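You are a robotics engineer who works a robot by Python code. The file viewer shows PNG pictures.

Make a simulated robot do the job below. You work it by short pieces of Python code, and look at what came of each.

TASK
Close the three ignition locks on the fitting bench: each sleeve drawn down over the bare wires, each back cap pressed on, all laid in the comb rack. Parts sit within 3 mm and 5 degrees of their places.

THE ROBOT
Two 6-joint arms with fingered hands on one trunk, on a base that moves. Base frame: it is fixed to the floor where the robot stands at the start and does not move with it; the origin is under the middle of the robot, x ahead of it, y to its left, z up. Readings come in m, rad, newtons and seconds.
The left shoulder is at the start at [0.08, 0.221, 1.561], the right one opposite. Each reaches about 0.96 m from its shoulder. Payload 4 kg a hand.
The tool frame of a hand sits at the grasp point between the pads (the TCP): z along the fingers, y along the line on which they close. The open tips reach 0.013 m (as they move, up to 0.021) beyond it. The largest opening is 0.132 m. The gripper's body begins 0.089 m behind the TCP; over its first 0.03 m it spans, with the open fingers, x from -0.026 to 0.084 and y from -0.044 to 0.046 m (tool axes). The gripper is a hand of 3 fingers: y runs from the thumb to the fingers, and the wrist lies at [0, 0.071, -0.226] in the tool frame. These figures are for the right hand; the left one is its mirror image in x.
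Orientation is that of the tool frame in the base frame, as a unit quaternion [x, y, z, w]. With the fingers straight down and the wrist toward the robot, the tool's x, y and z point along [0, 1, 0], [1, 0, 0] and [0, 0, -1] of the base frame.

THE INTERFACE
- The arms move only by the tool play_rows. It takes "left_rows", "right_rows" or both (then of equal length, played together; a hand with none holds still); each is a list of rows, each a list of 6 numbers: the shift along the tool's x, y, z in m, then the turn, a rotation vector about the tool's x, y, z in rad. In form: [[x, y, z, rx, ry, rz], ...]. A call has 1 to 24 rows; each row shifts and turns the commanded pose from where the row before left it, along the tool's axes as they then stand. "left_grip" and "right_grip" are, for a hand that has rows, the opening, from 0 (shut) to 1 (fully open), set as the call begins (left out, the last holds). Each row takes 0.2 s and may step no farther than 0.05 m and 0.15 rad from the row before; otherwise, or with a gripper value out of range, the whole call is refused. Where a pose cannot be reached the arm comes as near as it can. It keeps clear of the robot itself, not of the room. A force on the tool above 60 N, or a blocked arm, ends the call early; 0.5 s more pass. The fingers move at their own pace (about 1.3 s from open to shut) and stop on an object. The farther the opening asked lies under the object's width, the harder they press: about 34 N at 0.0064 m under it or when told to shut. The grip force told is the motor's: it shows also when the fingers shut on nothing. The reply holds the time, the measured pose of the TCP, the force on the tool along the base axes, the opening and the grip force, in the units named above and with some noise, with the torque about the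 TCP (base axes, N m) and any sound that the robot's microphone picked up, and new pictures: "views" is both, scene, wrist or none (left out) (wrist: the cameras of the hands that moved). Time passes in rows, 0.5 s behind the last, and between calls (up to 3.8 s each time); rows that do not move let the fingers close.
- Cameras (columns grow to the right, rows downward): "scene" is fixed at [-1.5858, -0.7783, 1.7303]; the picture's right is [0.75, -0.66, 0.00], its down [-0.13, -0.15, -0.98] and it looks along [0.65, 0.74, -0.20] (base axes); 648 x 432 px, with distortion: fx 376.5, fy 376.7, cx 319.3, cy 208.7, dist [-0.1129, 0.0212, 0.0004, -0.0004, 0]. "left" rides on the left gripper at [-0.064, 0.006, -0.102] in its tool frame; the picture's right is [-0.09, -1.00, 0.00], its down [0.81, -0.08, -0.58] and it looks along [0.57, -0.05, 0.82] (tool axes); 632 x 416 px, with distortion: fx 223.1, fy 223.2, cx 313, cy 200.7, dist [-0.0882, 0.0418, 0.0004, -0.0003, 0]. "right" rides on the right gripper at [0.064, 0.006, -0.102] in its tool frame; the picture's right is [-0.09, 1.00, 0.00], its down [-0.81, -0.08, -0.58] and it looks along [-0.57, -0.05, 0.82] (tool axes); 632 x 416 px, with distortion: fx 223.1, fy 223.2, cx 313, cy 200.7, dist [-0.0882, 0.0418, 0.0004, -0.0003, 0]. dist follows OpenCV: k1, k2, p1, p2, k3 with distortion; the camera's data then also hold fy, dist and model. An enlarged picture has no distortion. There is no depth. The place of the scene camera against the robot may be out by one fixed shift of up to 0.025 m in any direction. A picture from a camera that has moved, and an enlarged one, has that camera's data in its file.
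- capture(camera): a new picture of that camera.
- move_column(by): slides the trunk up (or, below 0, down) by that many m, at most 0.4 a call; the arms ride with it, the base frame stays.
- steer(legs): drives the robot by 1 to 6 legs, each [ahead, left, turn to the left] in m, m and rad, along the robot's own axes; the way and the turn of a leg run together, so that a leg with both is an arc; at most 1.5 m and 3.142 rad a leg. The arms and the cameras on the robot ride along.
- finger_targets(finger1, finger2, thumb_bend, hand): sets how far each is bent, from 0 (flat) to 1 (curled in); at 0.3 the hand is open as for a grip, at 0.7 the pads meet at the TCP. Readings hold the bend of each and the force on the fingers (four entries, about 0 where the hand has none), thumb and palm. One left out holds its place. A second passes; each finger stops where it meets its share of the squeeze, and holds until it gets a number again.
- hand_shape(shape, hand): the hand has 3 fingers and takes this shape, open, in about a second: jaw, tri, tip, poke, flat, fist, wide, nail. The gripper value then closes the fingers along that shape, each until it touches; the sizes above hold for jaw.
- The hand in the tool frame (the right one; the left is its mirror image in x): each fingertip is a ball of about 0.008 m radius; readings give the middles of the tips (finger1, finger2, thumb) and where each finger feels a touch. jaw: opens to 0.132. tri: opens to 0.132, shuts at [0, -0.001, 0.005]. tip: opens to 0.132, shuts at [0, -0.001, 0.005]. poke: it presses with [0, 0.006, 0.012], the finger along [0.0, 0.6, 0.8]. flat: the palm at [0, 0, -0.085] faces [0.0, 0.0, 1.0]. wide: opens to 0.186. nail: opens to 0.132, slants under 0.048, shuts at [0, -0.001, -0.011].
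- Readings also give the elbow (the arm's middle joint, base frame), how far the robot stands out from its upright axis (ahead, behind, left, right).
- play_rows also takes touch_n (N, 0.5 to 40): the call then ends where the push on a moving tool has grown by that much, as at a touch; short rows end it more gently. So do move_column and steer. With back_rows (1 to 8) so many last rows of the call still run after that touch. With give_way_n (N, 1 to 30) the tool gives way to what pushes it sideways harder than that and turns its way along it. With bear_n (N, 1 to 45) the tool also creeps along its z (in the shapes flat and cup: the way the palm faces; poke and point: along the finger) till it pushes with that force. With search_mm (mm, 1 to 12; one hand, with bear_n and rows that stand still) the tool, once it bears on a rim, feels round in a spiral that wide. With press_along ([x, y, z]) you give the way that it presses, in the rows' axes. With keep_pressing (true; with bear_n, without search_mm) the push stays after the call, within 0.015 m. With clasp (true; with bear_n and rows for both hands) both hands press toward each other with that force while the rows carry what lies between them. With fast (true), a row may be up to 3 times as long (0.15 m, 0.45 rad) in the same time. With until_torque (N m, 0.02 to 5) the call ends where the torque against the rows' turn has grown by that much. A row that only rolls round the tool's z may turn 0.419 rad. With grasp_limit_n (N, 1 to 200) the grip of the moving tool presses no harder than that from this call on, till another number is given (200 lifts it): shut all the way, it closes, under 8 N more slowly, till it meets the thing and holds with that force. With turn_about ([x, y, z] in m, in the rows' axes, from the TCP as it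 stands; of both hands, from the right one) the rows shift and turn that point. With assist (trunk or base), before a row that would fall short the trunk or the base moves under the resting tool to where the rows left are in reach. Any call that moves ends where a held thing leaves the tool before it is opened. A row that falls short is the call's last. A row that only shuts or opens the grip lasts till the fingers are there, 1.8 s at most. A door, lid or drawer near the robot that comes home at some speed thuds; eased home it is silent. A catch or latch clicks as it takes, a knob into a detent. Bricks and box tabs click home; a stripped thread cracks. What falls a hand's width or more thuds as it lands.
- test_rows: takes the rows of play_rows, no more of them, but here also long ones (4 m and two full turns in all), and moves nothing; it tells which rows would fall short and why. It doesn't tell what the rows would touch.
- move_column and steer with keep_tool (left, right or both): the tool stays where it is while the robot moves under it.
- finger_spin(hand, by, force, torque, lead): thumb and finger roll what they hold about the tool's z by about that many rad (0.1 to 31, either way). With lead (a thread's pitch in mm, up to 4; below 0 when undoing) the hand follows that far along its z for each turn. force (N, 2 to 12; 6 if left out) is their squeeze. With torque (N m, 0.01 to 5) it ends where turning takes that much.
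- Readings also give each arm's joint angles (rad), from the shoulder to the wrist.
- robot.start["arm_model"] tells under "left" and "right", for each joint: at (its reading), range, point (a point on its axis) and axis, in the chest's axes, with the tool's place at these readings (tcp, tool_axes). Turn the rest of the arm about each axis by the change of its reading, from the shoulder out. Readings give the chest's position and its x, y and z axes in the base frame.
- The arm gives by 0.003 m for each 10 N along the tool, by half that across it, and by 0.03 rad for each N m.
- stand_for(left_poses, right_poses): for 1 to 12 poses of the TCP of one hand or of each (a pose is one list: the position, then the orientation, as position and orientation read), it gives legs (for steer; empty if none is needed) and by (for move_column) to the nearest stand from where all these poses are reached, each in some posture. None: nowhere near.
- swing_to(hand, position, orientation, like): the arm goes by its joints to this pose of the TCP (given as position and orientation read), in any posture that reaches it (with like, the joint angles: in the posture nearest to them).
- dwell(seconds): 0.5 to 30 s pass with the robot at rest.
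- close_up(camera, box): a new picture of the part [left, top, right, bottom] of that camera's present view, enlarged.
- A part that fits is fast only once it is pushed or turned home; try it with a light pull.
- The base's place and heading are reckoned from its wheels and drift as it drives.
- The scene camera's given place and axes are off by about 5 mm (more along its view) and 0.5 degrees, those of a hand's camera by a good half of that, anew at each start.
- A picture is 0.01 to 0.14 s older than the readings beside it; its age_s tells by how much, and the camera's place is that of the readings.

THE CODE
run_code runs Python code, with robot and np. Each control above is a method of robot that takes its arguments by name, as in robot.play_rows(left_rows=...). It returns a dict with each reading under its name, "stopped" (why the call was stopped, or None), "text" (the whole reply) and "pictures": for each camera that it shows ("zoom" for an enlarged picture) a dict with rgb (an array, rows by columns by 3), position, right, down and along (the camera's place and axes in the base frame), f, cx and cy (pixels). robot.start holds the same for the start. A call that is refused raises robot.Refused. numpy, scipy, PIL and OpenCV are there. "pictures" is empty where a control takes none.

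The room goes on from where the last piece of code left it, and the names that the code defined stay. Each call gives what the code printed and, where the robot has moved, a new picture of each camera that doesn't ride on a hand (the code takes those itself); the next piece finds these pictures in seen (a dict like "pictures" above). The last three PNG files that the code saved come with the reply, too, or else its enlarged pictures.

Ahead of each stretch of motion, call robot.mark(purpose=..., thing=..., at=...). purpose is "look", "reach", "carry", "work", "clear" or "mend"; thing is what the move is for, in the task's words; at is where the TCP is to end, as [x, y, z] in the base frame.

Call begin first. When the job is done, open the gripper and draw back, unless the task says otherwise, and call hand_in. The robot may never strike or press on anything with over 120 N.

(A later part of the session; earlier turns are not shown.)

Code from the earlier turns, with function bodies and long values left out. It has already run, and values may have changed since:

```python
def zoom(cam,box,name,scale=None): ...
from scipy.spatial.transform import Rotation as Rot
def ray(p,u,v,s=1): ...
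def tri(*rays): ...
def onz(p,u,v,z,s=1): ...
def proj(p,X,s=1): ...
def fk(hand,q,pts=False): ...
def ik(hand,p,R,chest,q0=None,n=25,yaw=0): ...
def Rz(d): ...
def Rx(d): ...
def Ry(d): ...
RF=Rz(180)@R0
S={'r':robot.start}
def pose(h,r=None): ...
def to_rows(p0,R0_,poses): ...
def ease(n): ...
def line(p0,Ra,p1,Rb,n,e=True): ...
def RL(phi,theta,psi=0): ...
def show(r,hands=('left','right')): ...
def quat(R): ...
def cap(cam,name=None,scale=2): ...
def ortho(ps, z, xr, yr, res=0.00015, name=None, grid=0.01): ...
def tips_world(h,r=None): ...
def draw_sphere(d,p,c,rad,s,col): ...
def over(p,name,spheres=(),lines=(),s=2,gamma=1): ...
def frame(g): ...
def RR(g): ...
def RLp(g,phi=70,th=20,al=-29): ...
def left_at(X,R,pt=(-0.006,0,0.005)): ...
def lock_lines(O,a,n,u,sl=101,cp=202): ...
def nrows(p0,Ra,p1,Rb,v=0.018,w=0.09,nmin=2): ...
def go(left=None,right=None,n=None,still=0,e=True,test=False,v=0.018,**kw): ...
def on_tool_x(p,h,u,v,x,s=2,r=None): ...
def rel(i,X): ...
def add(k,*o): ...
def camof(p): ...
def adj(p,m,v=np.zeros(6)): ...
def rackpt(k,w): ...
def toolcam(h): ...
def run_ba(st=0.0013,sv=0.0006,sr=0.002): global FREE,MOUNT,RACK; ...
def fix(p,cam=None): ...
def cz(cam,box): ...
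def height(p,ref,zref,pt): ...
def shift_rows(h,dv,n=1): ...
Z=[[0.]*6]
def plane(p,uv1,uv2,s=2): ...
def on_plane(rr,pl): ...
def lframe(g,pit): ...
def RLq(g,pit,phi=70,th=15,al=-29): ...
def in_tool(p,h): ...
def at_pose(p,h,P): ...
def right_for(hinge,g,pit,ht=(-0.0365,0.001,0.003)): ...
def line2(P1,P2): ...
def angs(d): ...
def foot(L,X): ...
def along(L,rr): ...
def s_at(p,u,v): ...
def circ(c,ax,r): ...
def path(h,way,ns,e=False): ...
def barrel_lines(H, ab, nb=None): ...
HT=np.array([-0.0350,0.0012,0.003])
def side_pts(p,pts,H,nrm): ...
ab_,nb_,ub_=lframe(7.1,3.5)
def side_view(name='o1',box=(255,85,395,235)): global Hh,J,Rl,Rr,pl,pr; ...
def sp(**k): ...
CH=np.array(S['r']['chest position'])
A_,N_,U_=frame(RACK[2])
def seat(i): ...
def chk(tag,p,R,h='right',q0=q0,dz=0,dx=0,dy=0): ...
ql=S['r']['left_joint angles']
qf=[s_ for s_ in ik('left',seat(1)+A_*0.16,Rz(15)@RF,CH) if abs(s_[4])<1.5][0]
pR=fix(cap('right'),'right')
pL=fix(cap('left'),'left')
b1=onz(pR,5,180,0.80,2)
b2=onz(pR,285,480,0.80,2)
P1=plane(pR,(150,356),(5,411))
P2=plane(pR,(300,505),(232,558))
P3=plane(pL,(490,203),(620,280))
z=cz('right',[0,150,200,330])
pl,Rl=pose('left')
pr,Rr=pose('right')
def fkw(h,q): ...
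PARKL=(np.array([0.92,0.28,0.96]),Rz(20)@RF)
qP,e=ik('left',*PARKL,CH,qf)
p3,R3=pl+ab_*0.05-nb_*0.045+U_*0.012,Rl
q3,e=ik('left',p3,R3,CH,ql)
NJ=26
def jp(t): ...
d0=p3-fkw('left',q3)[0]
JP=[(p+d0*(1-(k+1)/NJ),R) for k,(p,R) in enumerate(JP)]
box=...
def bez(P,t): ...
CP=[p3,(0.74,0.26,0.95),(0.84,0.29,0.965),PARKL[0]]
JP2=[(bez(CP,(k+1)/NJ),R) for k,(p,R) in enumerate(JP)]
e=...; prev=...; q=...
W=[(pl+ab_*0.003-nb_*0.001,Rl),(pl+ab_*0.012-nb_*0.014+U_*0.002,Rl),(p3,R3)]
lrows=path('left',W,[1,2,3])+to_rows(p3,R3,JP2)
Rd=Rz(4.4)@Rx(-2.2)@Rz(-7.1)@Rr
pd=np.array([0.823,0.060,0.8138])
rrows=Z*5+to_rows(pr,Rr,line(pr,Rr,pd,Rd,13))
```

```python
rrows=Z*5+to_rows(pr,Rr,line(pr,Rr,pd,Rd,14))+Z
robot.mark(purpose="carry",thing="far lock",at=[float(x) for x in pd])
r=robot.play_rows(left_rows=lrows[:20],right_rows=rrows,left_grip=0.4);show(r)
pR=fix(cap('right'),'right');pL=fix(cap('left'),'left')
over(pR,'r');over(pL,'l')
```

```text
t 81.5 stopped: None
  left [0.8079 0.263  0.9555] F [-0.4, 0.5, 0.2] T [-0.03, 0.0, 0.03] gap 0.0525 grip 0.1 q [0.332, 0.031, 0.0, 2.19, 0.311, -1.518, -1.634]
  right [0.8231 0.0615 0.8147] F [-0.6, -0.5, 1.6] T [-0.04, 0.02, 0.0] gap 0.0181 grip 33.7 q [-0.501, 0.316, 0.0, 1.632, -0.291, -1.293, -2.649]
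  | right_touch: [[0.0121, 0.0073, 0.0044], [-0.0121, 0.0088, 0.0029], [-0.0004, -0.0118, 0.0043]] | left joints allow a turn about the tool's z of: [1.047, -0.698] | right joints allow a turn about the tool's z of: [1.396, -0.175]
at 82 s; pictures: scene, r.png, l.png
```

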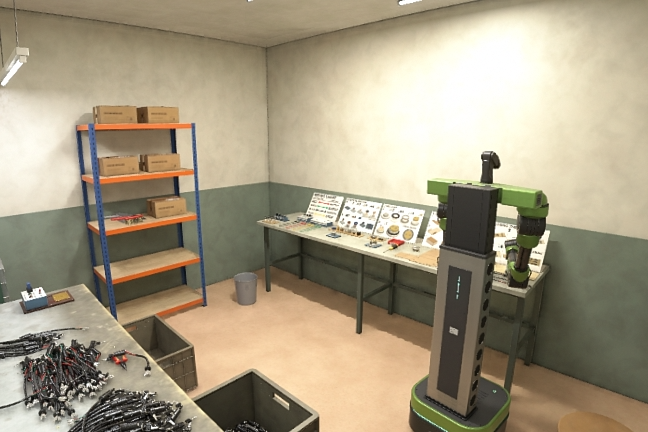

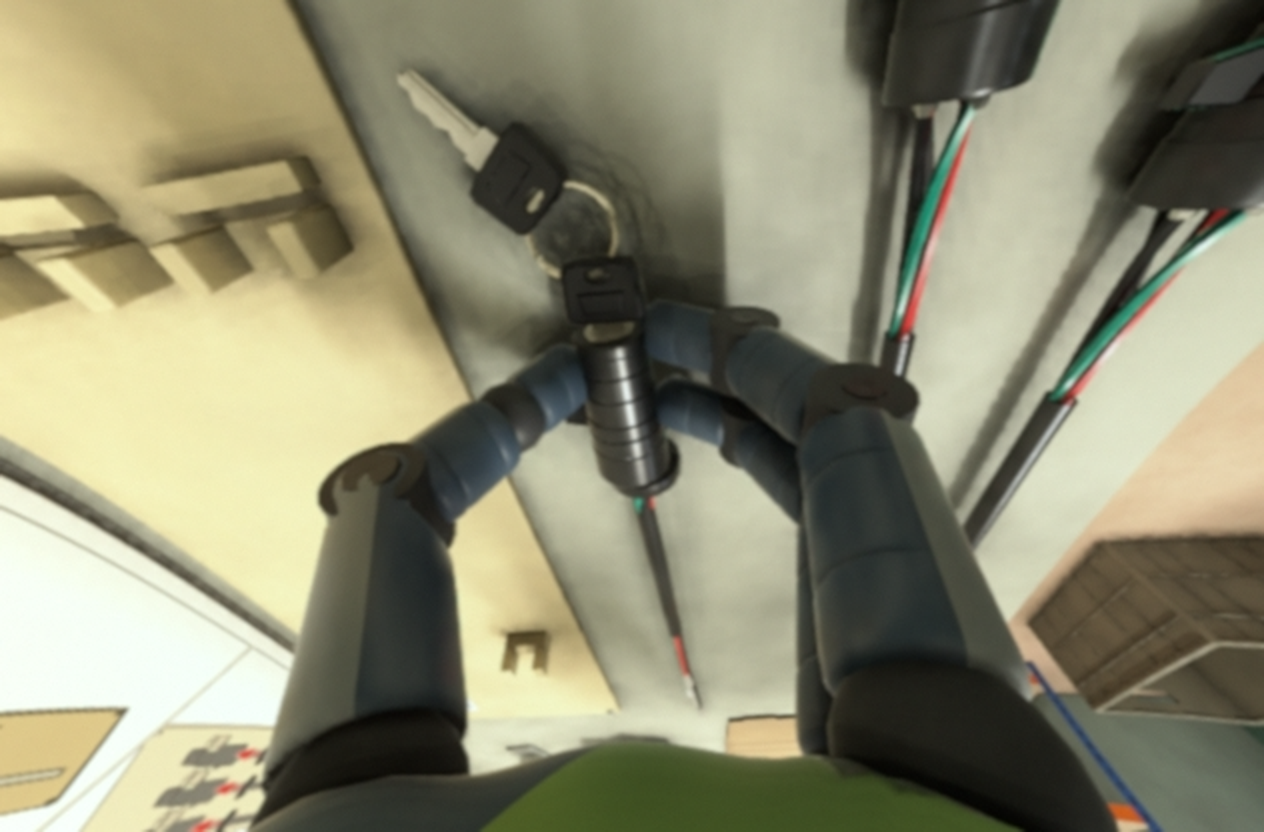

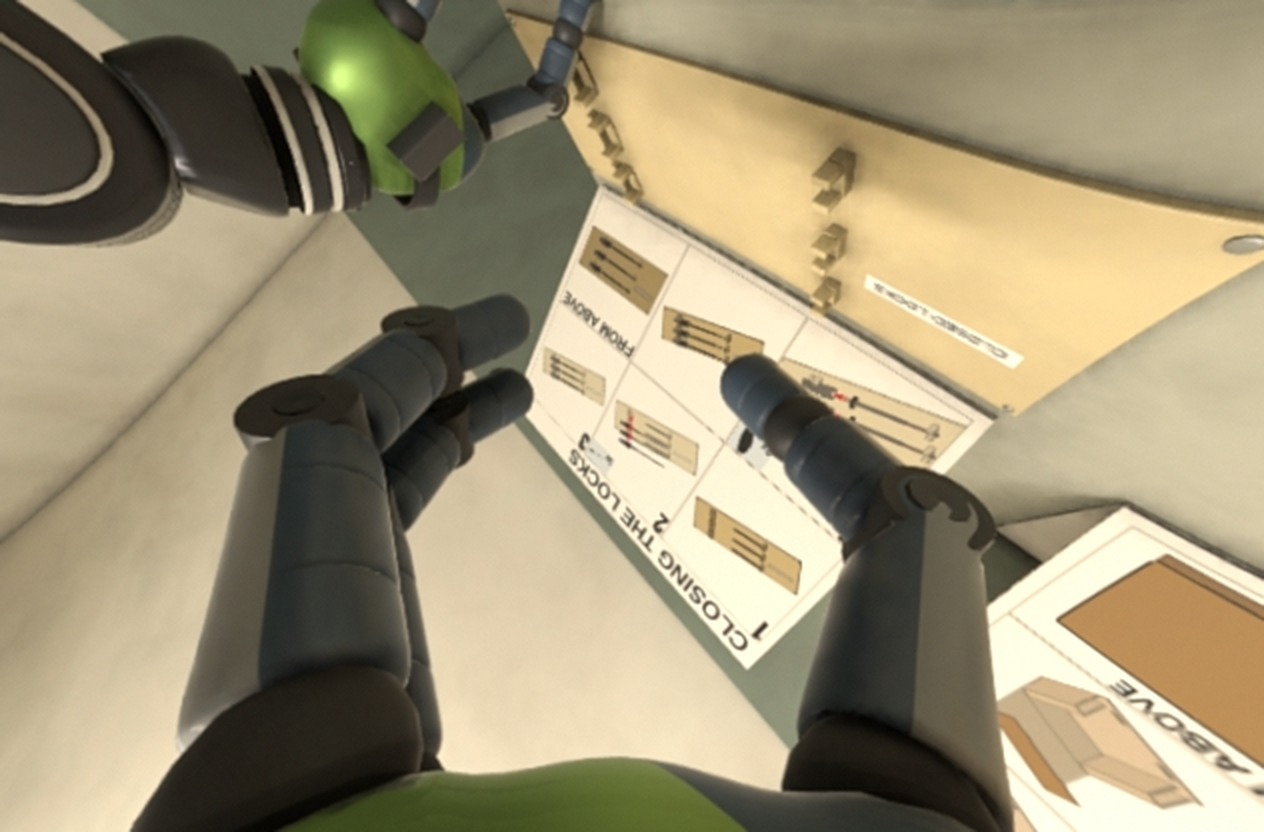

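```python
pr,Rr=pose('right')
K=cz('right',[240,115,400,275]);H=pr+Rr@HT;print(H)
g=4.4;a1,n1,u1=frame(g);O=H-a1*0.0485;O[2]=0.8115
over(K,'o1',lines=lock_lines(O,a1,n1,u1,53,48),gamma=0.6)
ortho([pR],0.8115,(0.78,0.87),(0.0,0.14),res=0.00012,name='o2');print(O)
```

```text
[0.8214 0.0966 0.8133]
[0.8252 0.0482 0.8115]
at 82 s; pictures: o1.png, o2.png
```

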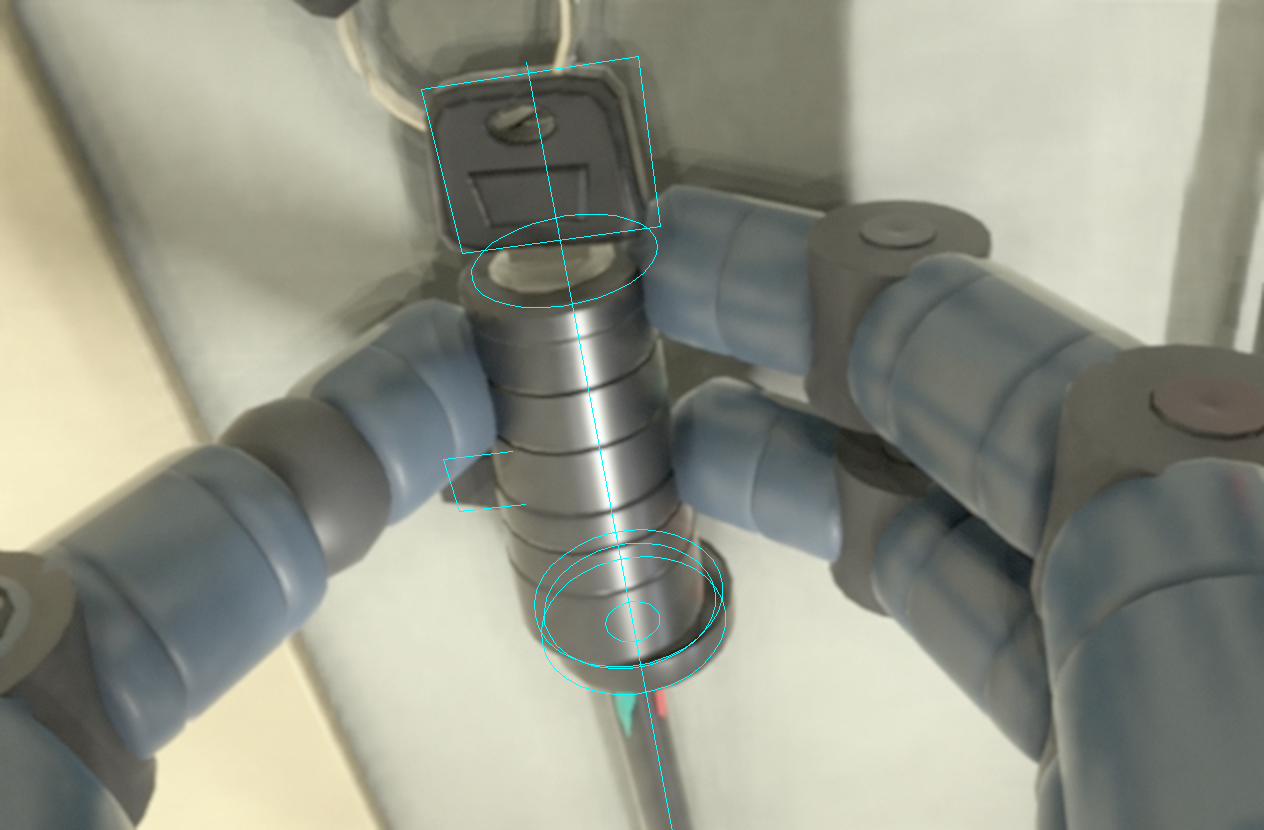

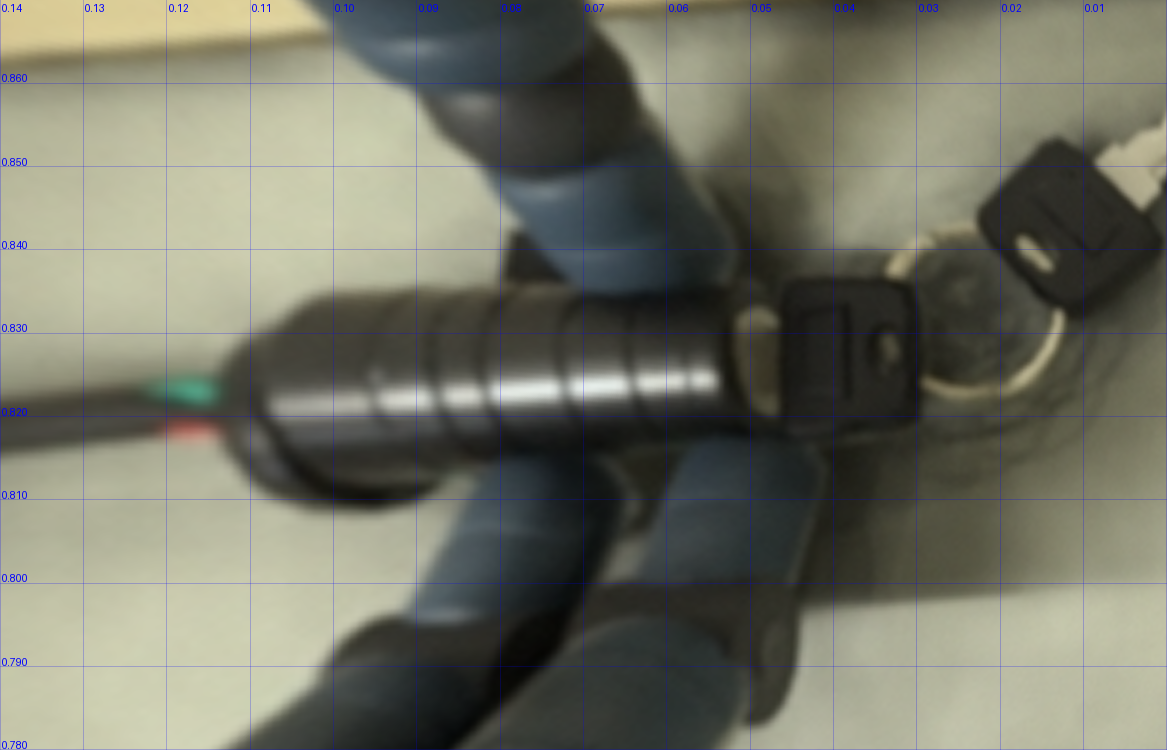

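```python
O1=np.array([0.8270,0.0485,0.8115]);pg=O1+A_*0.0392+U_*0.0038;Rg=RR(9.9)
pl,Rl=pose('left');pr,Rr=pose('right')
lr=to_rows(pl,Rl,JP2[14:])
rr=Z*3+to_rows(pr,Rr,line(pr,Rr,pg,Rg,6))+Z*3
print(len(lr),len(rr))
robot.mark(purpose="reach",thing="far lock",at=[float(x) for x in pg])
r=robot.play_rows(left_rows=lr,right_rows=rr,right_grip=0.35);show(r)
pR=fix(cap('right'),'right');pL=fix(cap('left'),'left')
over(pL,'l')
K=cz('right',[230,80,410,260])
over(K,'o1',lines=lock_lines(O1,A_,N_,U_,53,48),gamma=0.6)
ortho([pR],0.8115,(0.78,0.87),(0.0,0.14),res=0.00012,name='o2')
print([((t-O1)@np.array([A_,N_,U_]).T*1e3).round(1) for t in tips_world('right')])
```

```text
12 12
t 84.5 stopped: None
  left [0.9194 0.2797 0.9616] F [0.1, 0.8, -0.4] T [0.01, -0.01, 0.01] gap 0.0525 grip 0.0 q [-0.007, 0.583, 0.0, 1.67, -0.227, -1.585, -2.866]
  right [0.8249 0.0878 0.8156] F [-0.6, -0.8, 1.3] T [-0.03, 0.02, 0.02] gap 0.0475 grip 0.1 q [-0.545, 0.365, 0.0, 1.567, -0.25, -1.278, -2.78]
  | right_touch: [[0.0104, 0.0308, 0.0148], -, -] | left joints allow a turn about the tool's z of: [0.175, -1.047] | right joints allow a turn about the tool's z of: [1.571, -0.175]
[array([ 25. , -29. ,  -1.9]), array([ 48.5, -31.9,  -0.4]), array([42. , 32.3, -0.7])]
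at 84 s; pictures: scene, l.png, o1.png, o2.png
```

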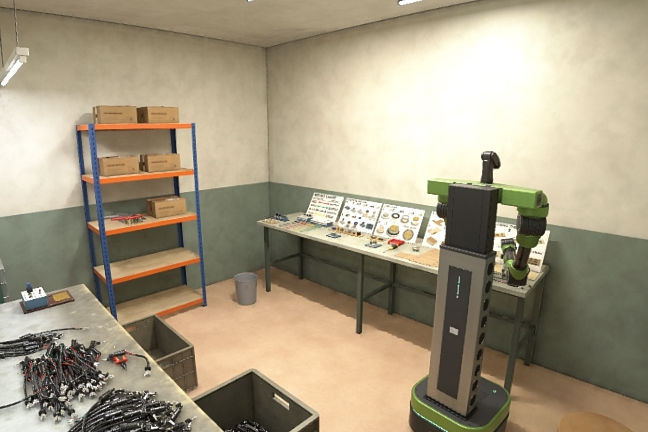

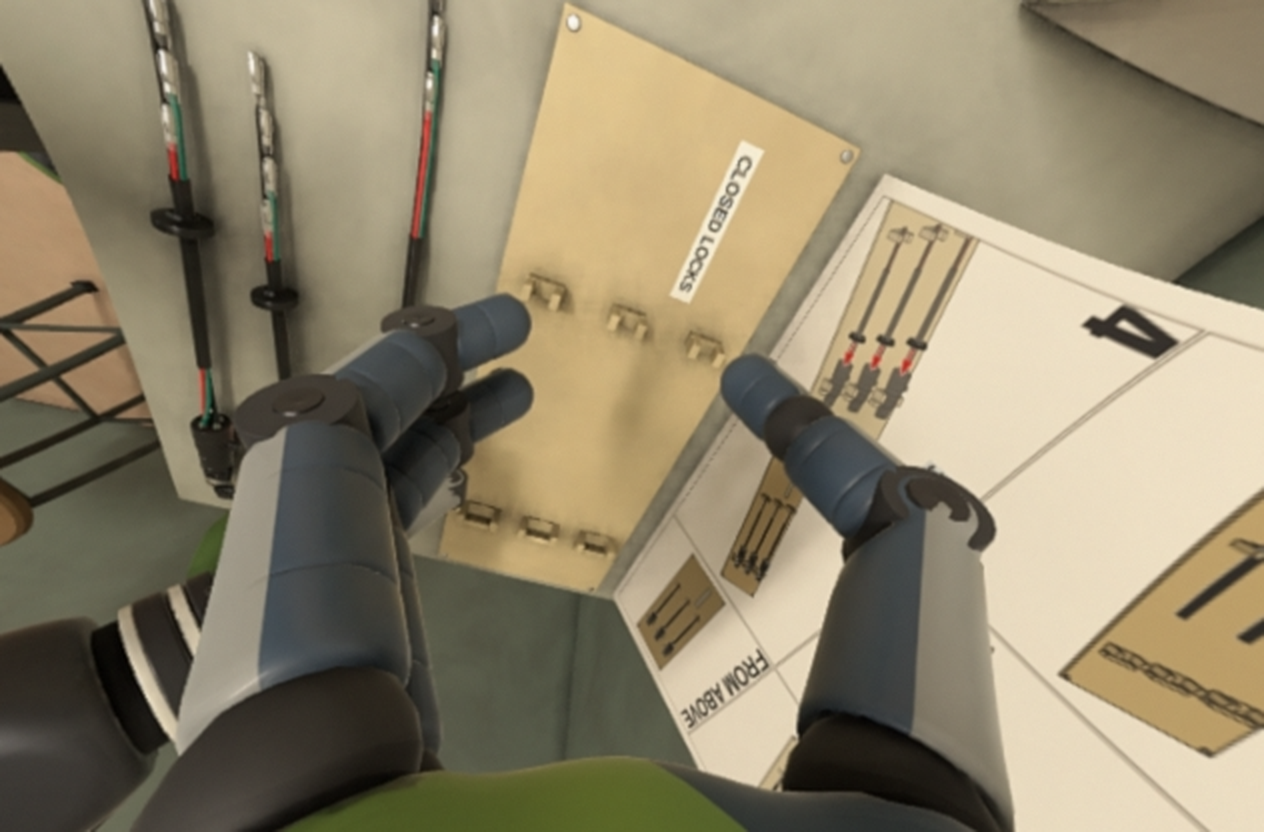

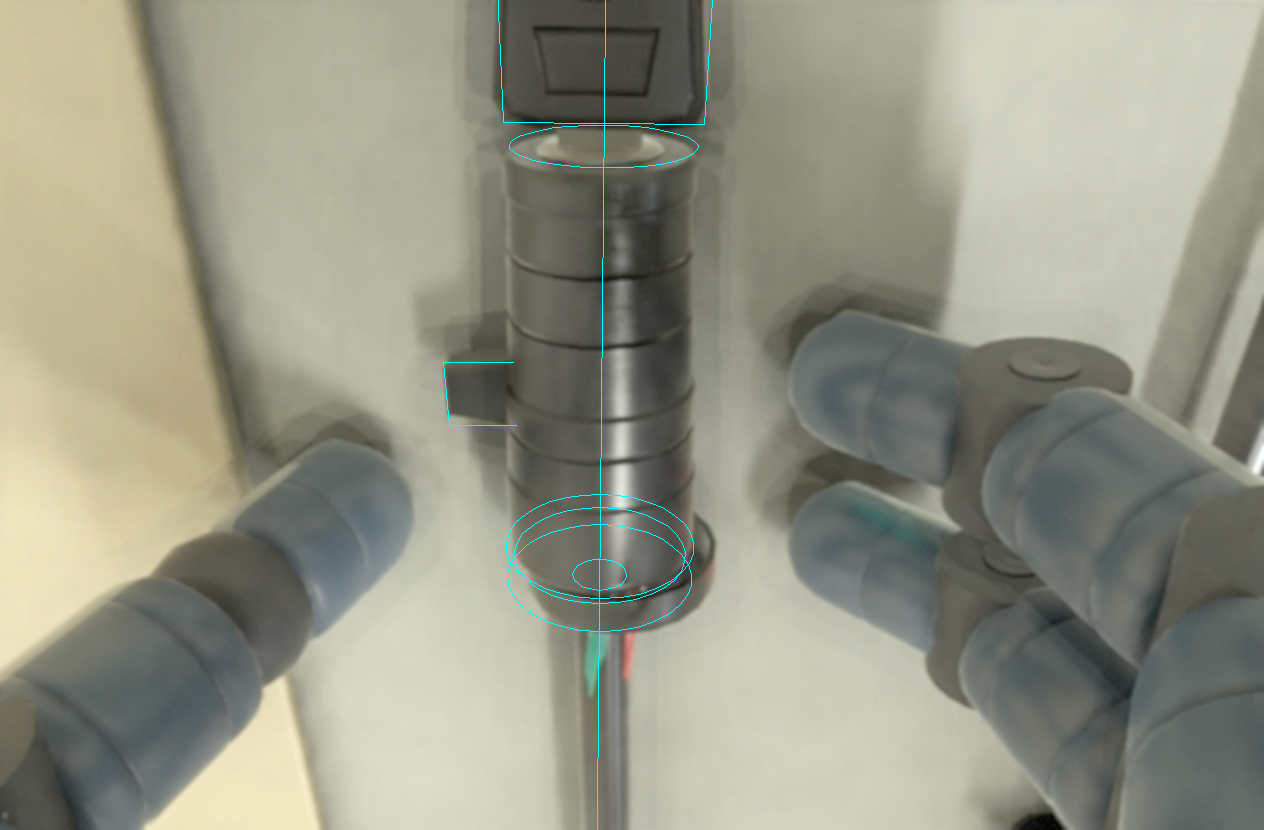

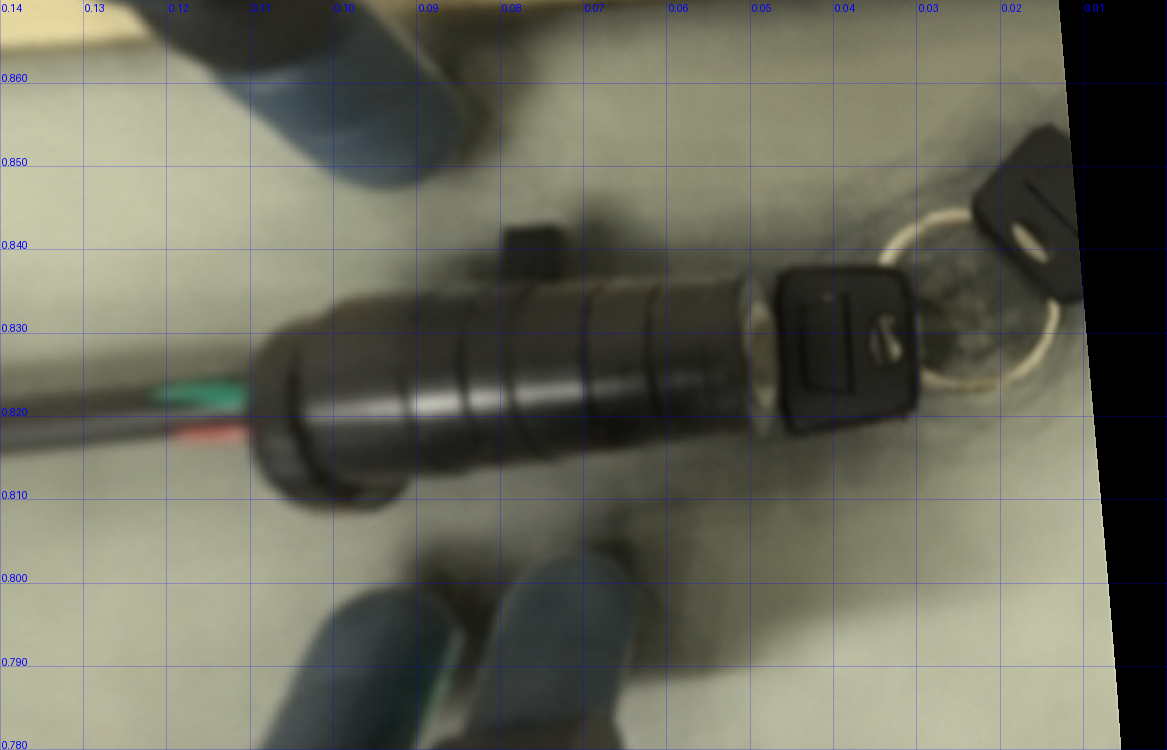

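```python
robot.mark(purpose="reach",thing="far lock",at=[float(x) for x in pg-A_*0.0008+U_*0.001])
r=robot.play_rows(right_rows=shift_rows('right',-A_*0.0008+U_*0.001,1)+Z*3,right_grip=0.0);show(r,['right'])
print(r['right_bend'],r['right_finger forces'])
K=cz('right',[230,80,410,260])
over(K,'o1',lines=lock_lines(O1,A_,N_,U_,53,48),gamma=0.6)
print([((t-O1)@np.array([A_,N_,U_]).T*1e3).round(1) for t in tips_world('right')])
```

```text
t 85.8 stopped: None
  right [0.8253 0.0865 0.8148] F [-0.7, 0.1, 0.1] T [0.01, 0.07, 0.01] gap 0.0154 grip 16.7 q [-0.543, 0.361, 0.0, 1.573, -0.248, -1.279, -2.782]
  | left_mean force: [0.32, -0.19, -0.23] | right_mean force: [0.08, -0.12, 0.5] | right_touch: [[0.0119, 0.0112, 0.0062], [-0.0073, 0.0111, 0.0063], [-0.0011, -0.012, 0.0062]] | right joints allow a turn about the tool's z of: [1.571, -0.175]
[0.63, 0.65, 0.65] [0.6, 1.0, 0.0, 0.0, 1.6, 0.0]
[array([ 24.3, -16.6,  -2.1]), array([ 47.8, -16.6,  -3.5]), array([39.8, 19.3, -2.3])]
at 86 s; pictures: scene, o1.png
```

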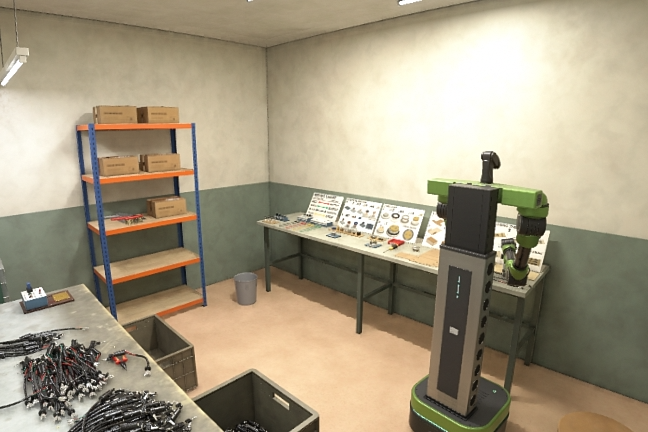

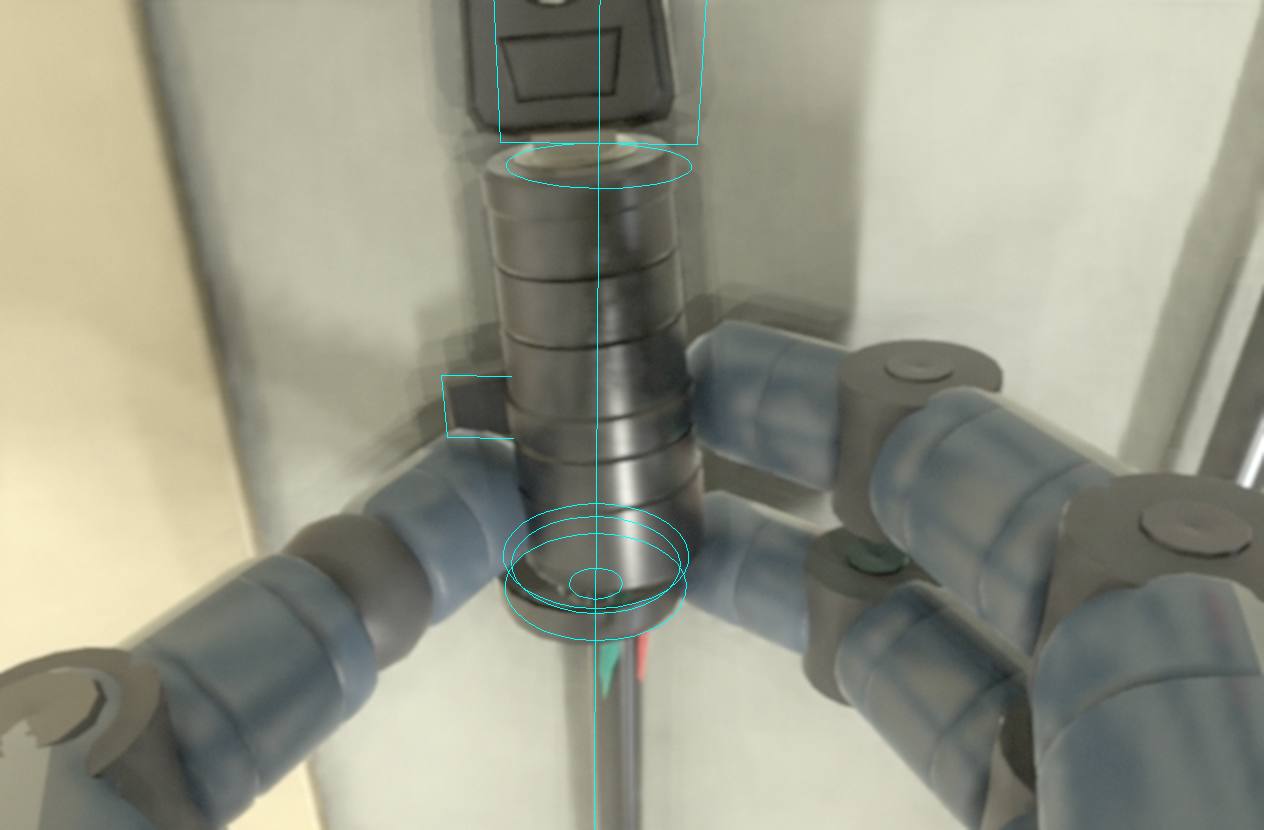

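```python
r=robot.capture(camera='right');print(r['text'][:1800])
K=cz('right',[260,100,380,260]);over(K,'o1',gamma=0.55)
```

```text
taken
at 86 s; pictures: o1.png
```

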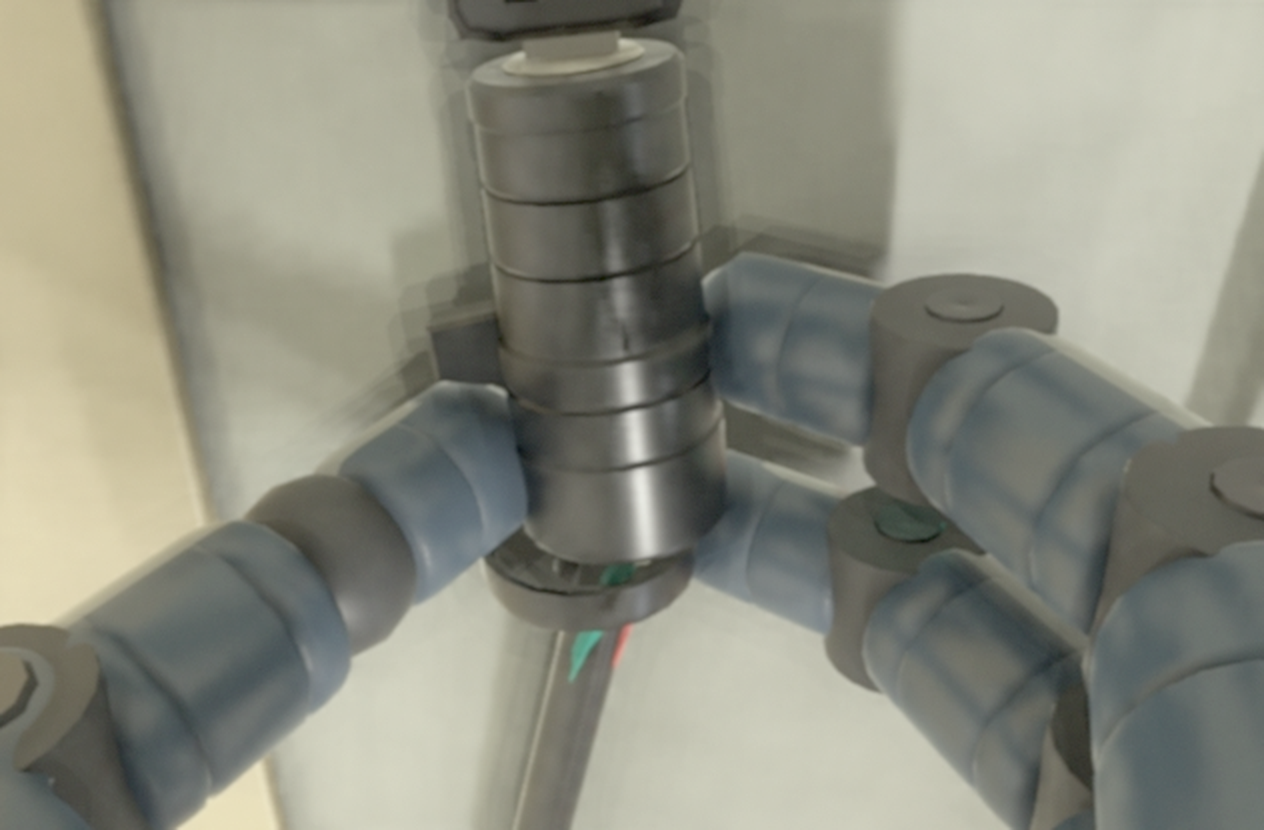

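```python
pR=fix(cap('right'),'right');pL=fix(cap('left'),'left')
over(pR,'r');over(pL,'l')
ortho([pR],0.808,(0.76,0.92),(-0.02,0.40),res=0.00033,name='o2',grid=0.02)
```

```text
at 86 s; pictures: r.png, l.png, o2.png
```

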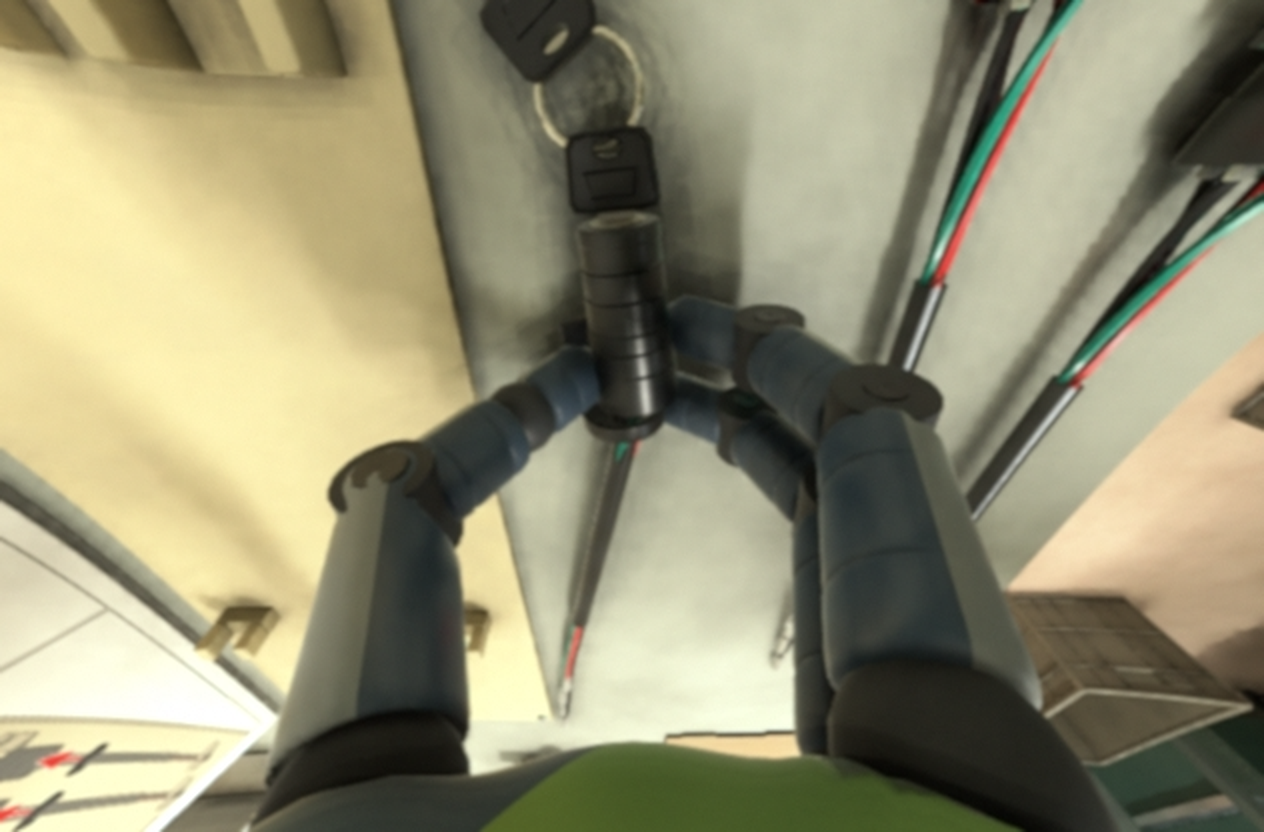

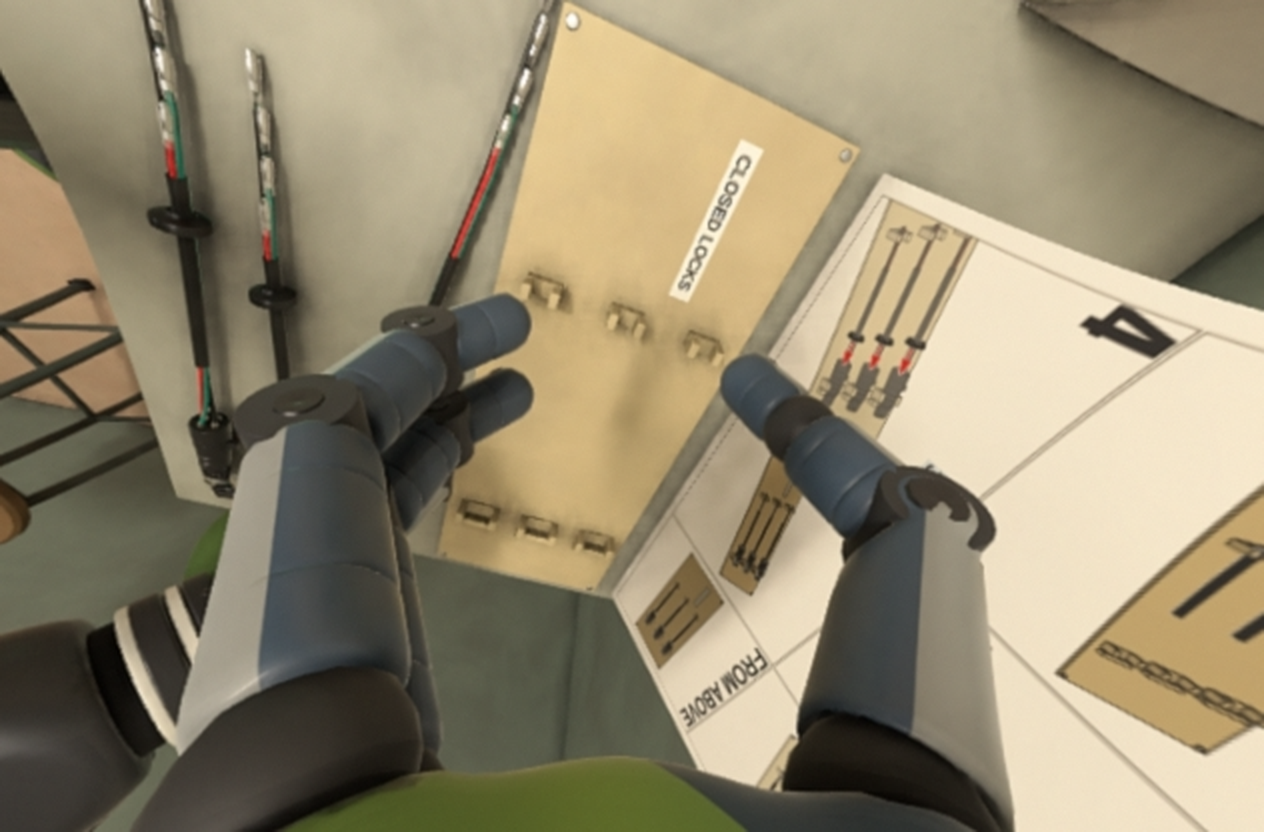

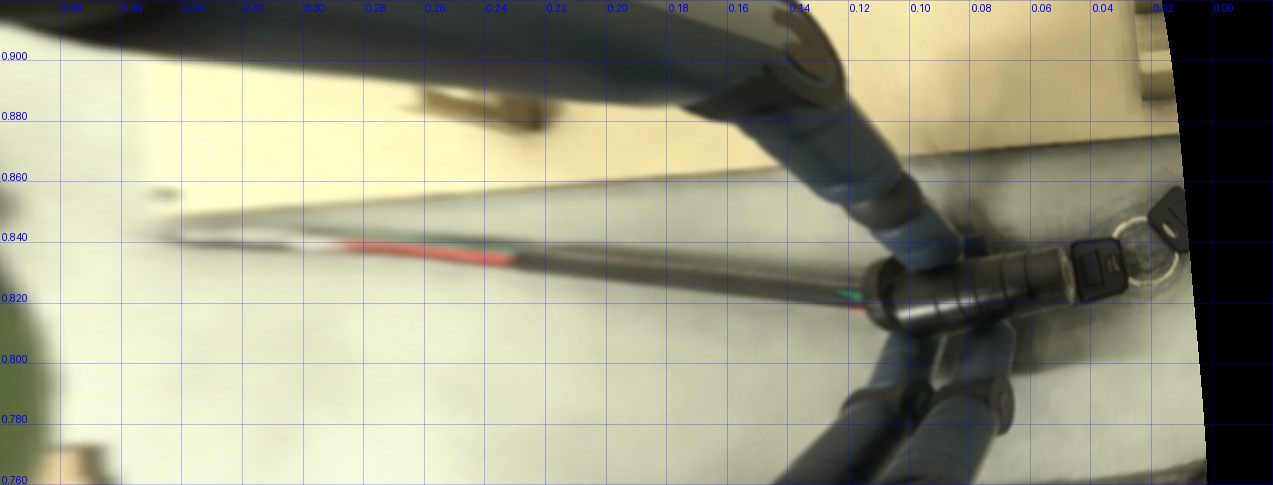

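```python
r=robot.dwell(seconds=0.5);show(r,['right']);print(r['right_bend'],r['right_finger forces'],r['right_fingertips'])
z=cz('right',[540,0,632,100]);over(z,'o1',gamma=0.5)
z=cz('left',[80,190,150,260]);over(z,'o2',gamma=0.5)
z=cz('right',[265,140,345,230]);over(z,'o3',gamma=0.5)
```

```text
t 86.9 stopped: None
  right [0.8251 0.0867 0.8155] F [0.0, -0.1, 0.8] T [-0.04, -0.01, 0.01] gap 0.0161 grip 27.9 q [-0.543, 0.361, 0.0, 1.573, -0.248, -1.278, -2.782]
  | left_mean force: [-0.13, -0.02, -0.57] | right_mean force: [0.04, -0.43, -0.07] | right_touch: [[0.0115, 0.0133, 0.0049], [-0.0101, 0.0097, 0.0039], [-0.0003, -0.0088, 0.0033]]
[0.64, 0.67, 0.65] [14.8, 11.3, 0.1, 0.0, 25.4, 0.0] [[0.0123, 0.0184, 0.0054], [-0.0122, 0.014, 0.0053], [0.0002, -0.0149, 0.0032]]
at 87 s; pictures: scene, o1.png, o2.png, o3.png
```

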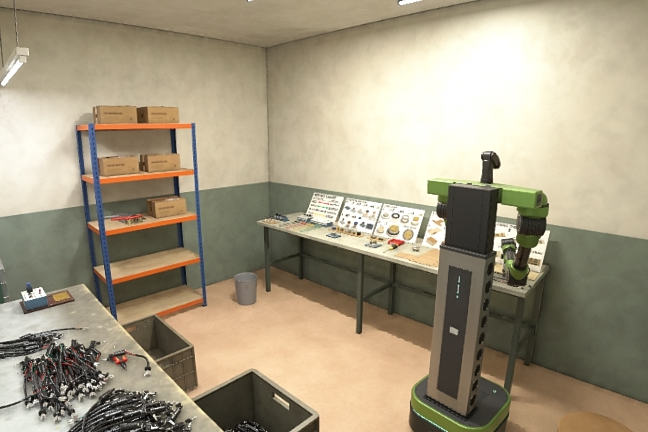

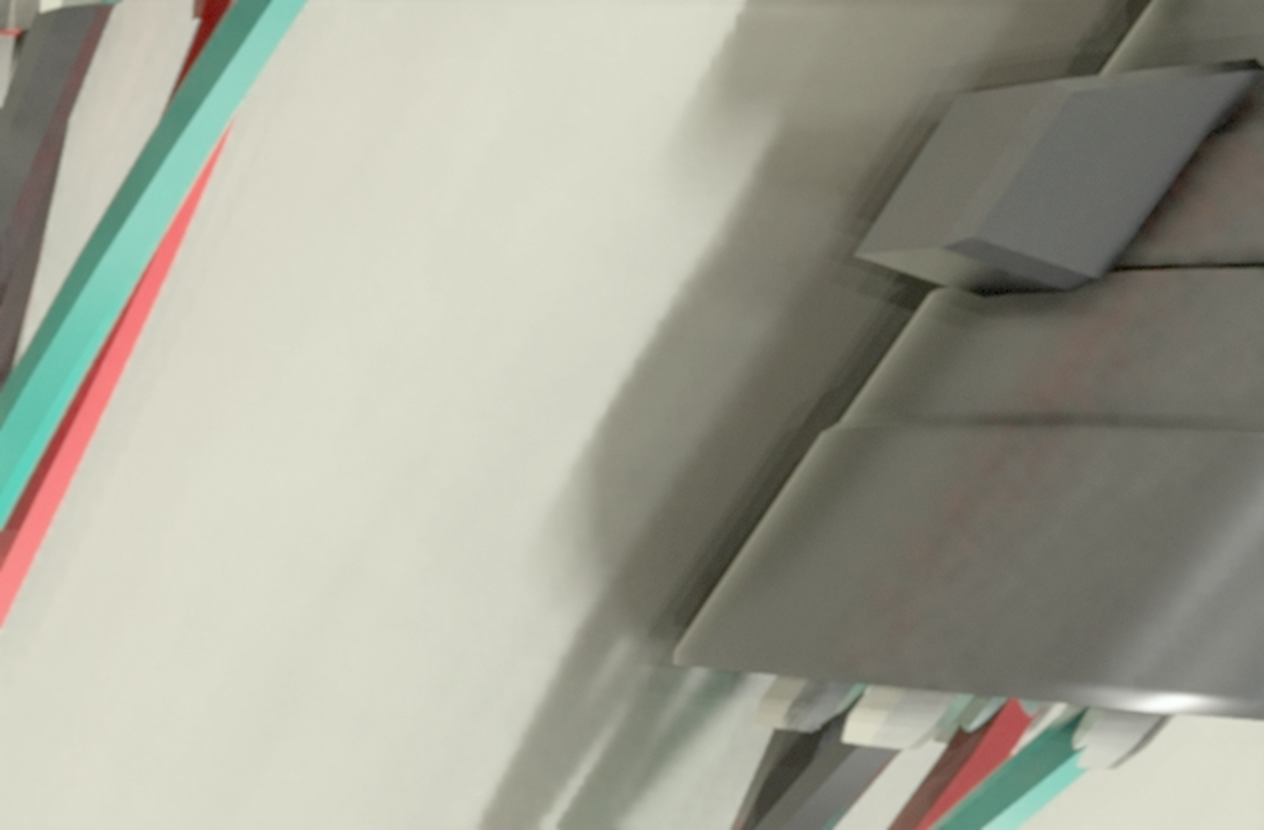

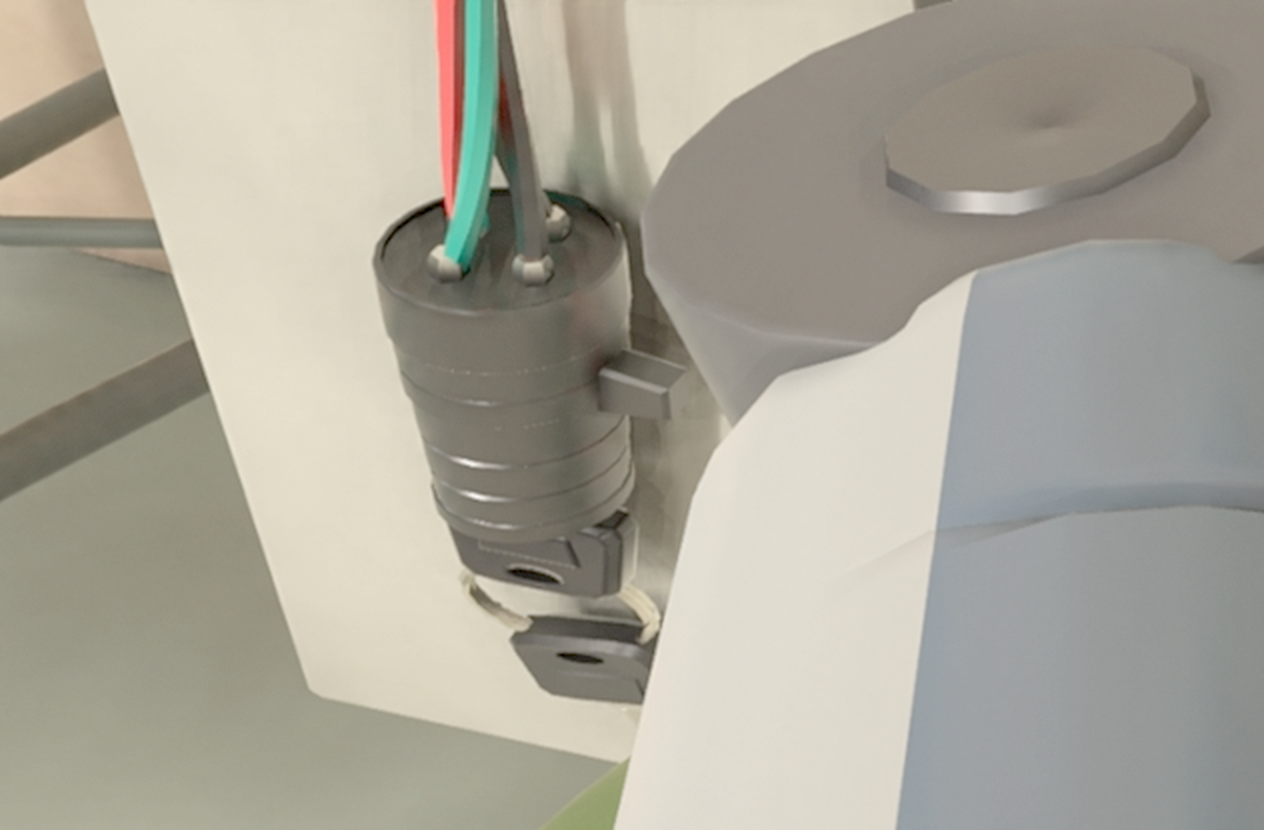

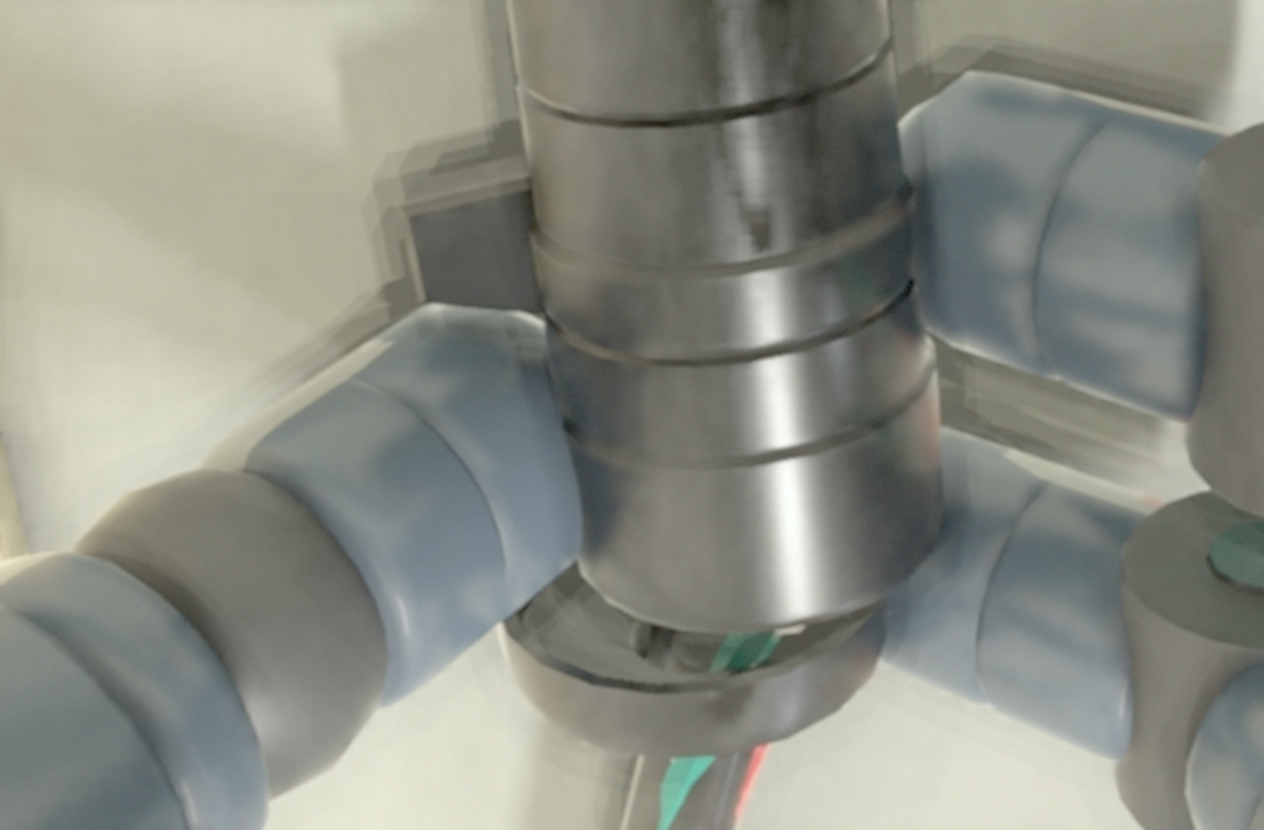

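```python
K=cz('right',[250,60,380,240])
def fit_barrel(K,front_l,front_r,back_l,back_r,z=0.8113,s=2):
    # silhouette points at the barrel's front and back ends
    F=(onz(K,*front_l,z,s)+onz(K,*front_r,z,s))/2;B=(onz(K,*back_l,z,s)+onz(K,*back_r,z,s))/2
    print(F,B,np.linalg.norm(B-F),angs((B-F)/np.linalg.norm(B-F)));return F,B
O1=np.array([0.8305,0.0465,0.8113]);g1=12.5
over(K,'o1',lines=lock_lines(O1,*frame(g1),53,50),gamma=0.55)
```

```text
at 87 s; pictures: o1.png
```

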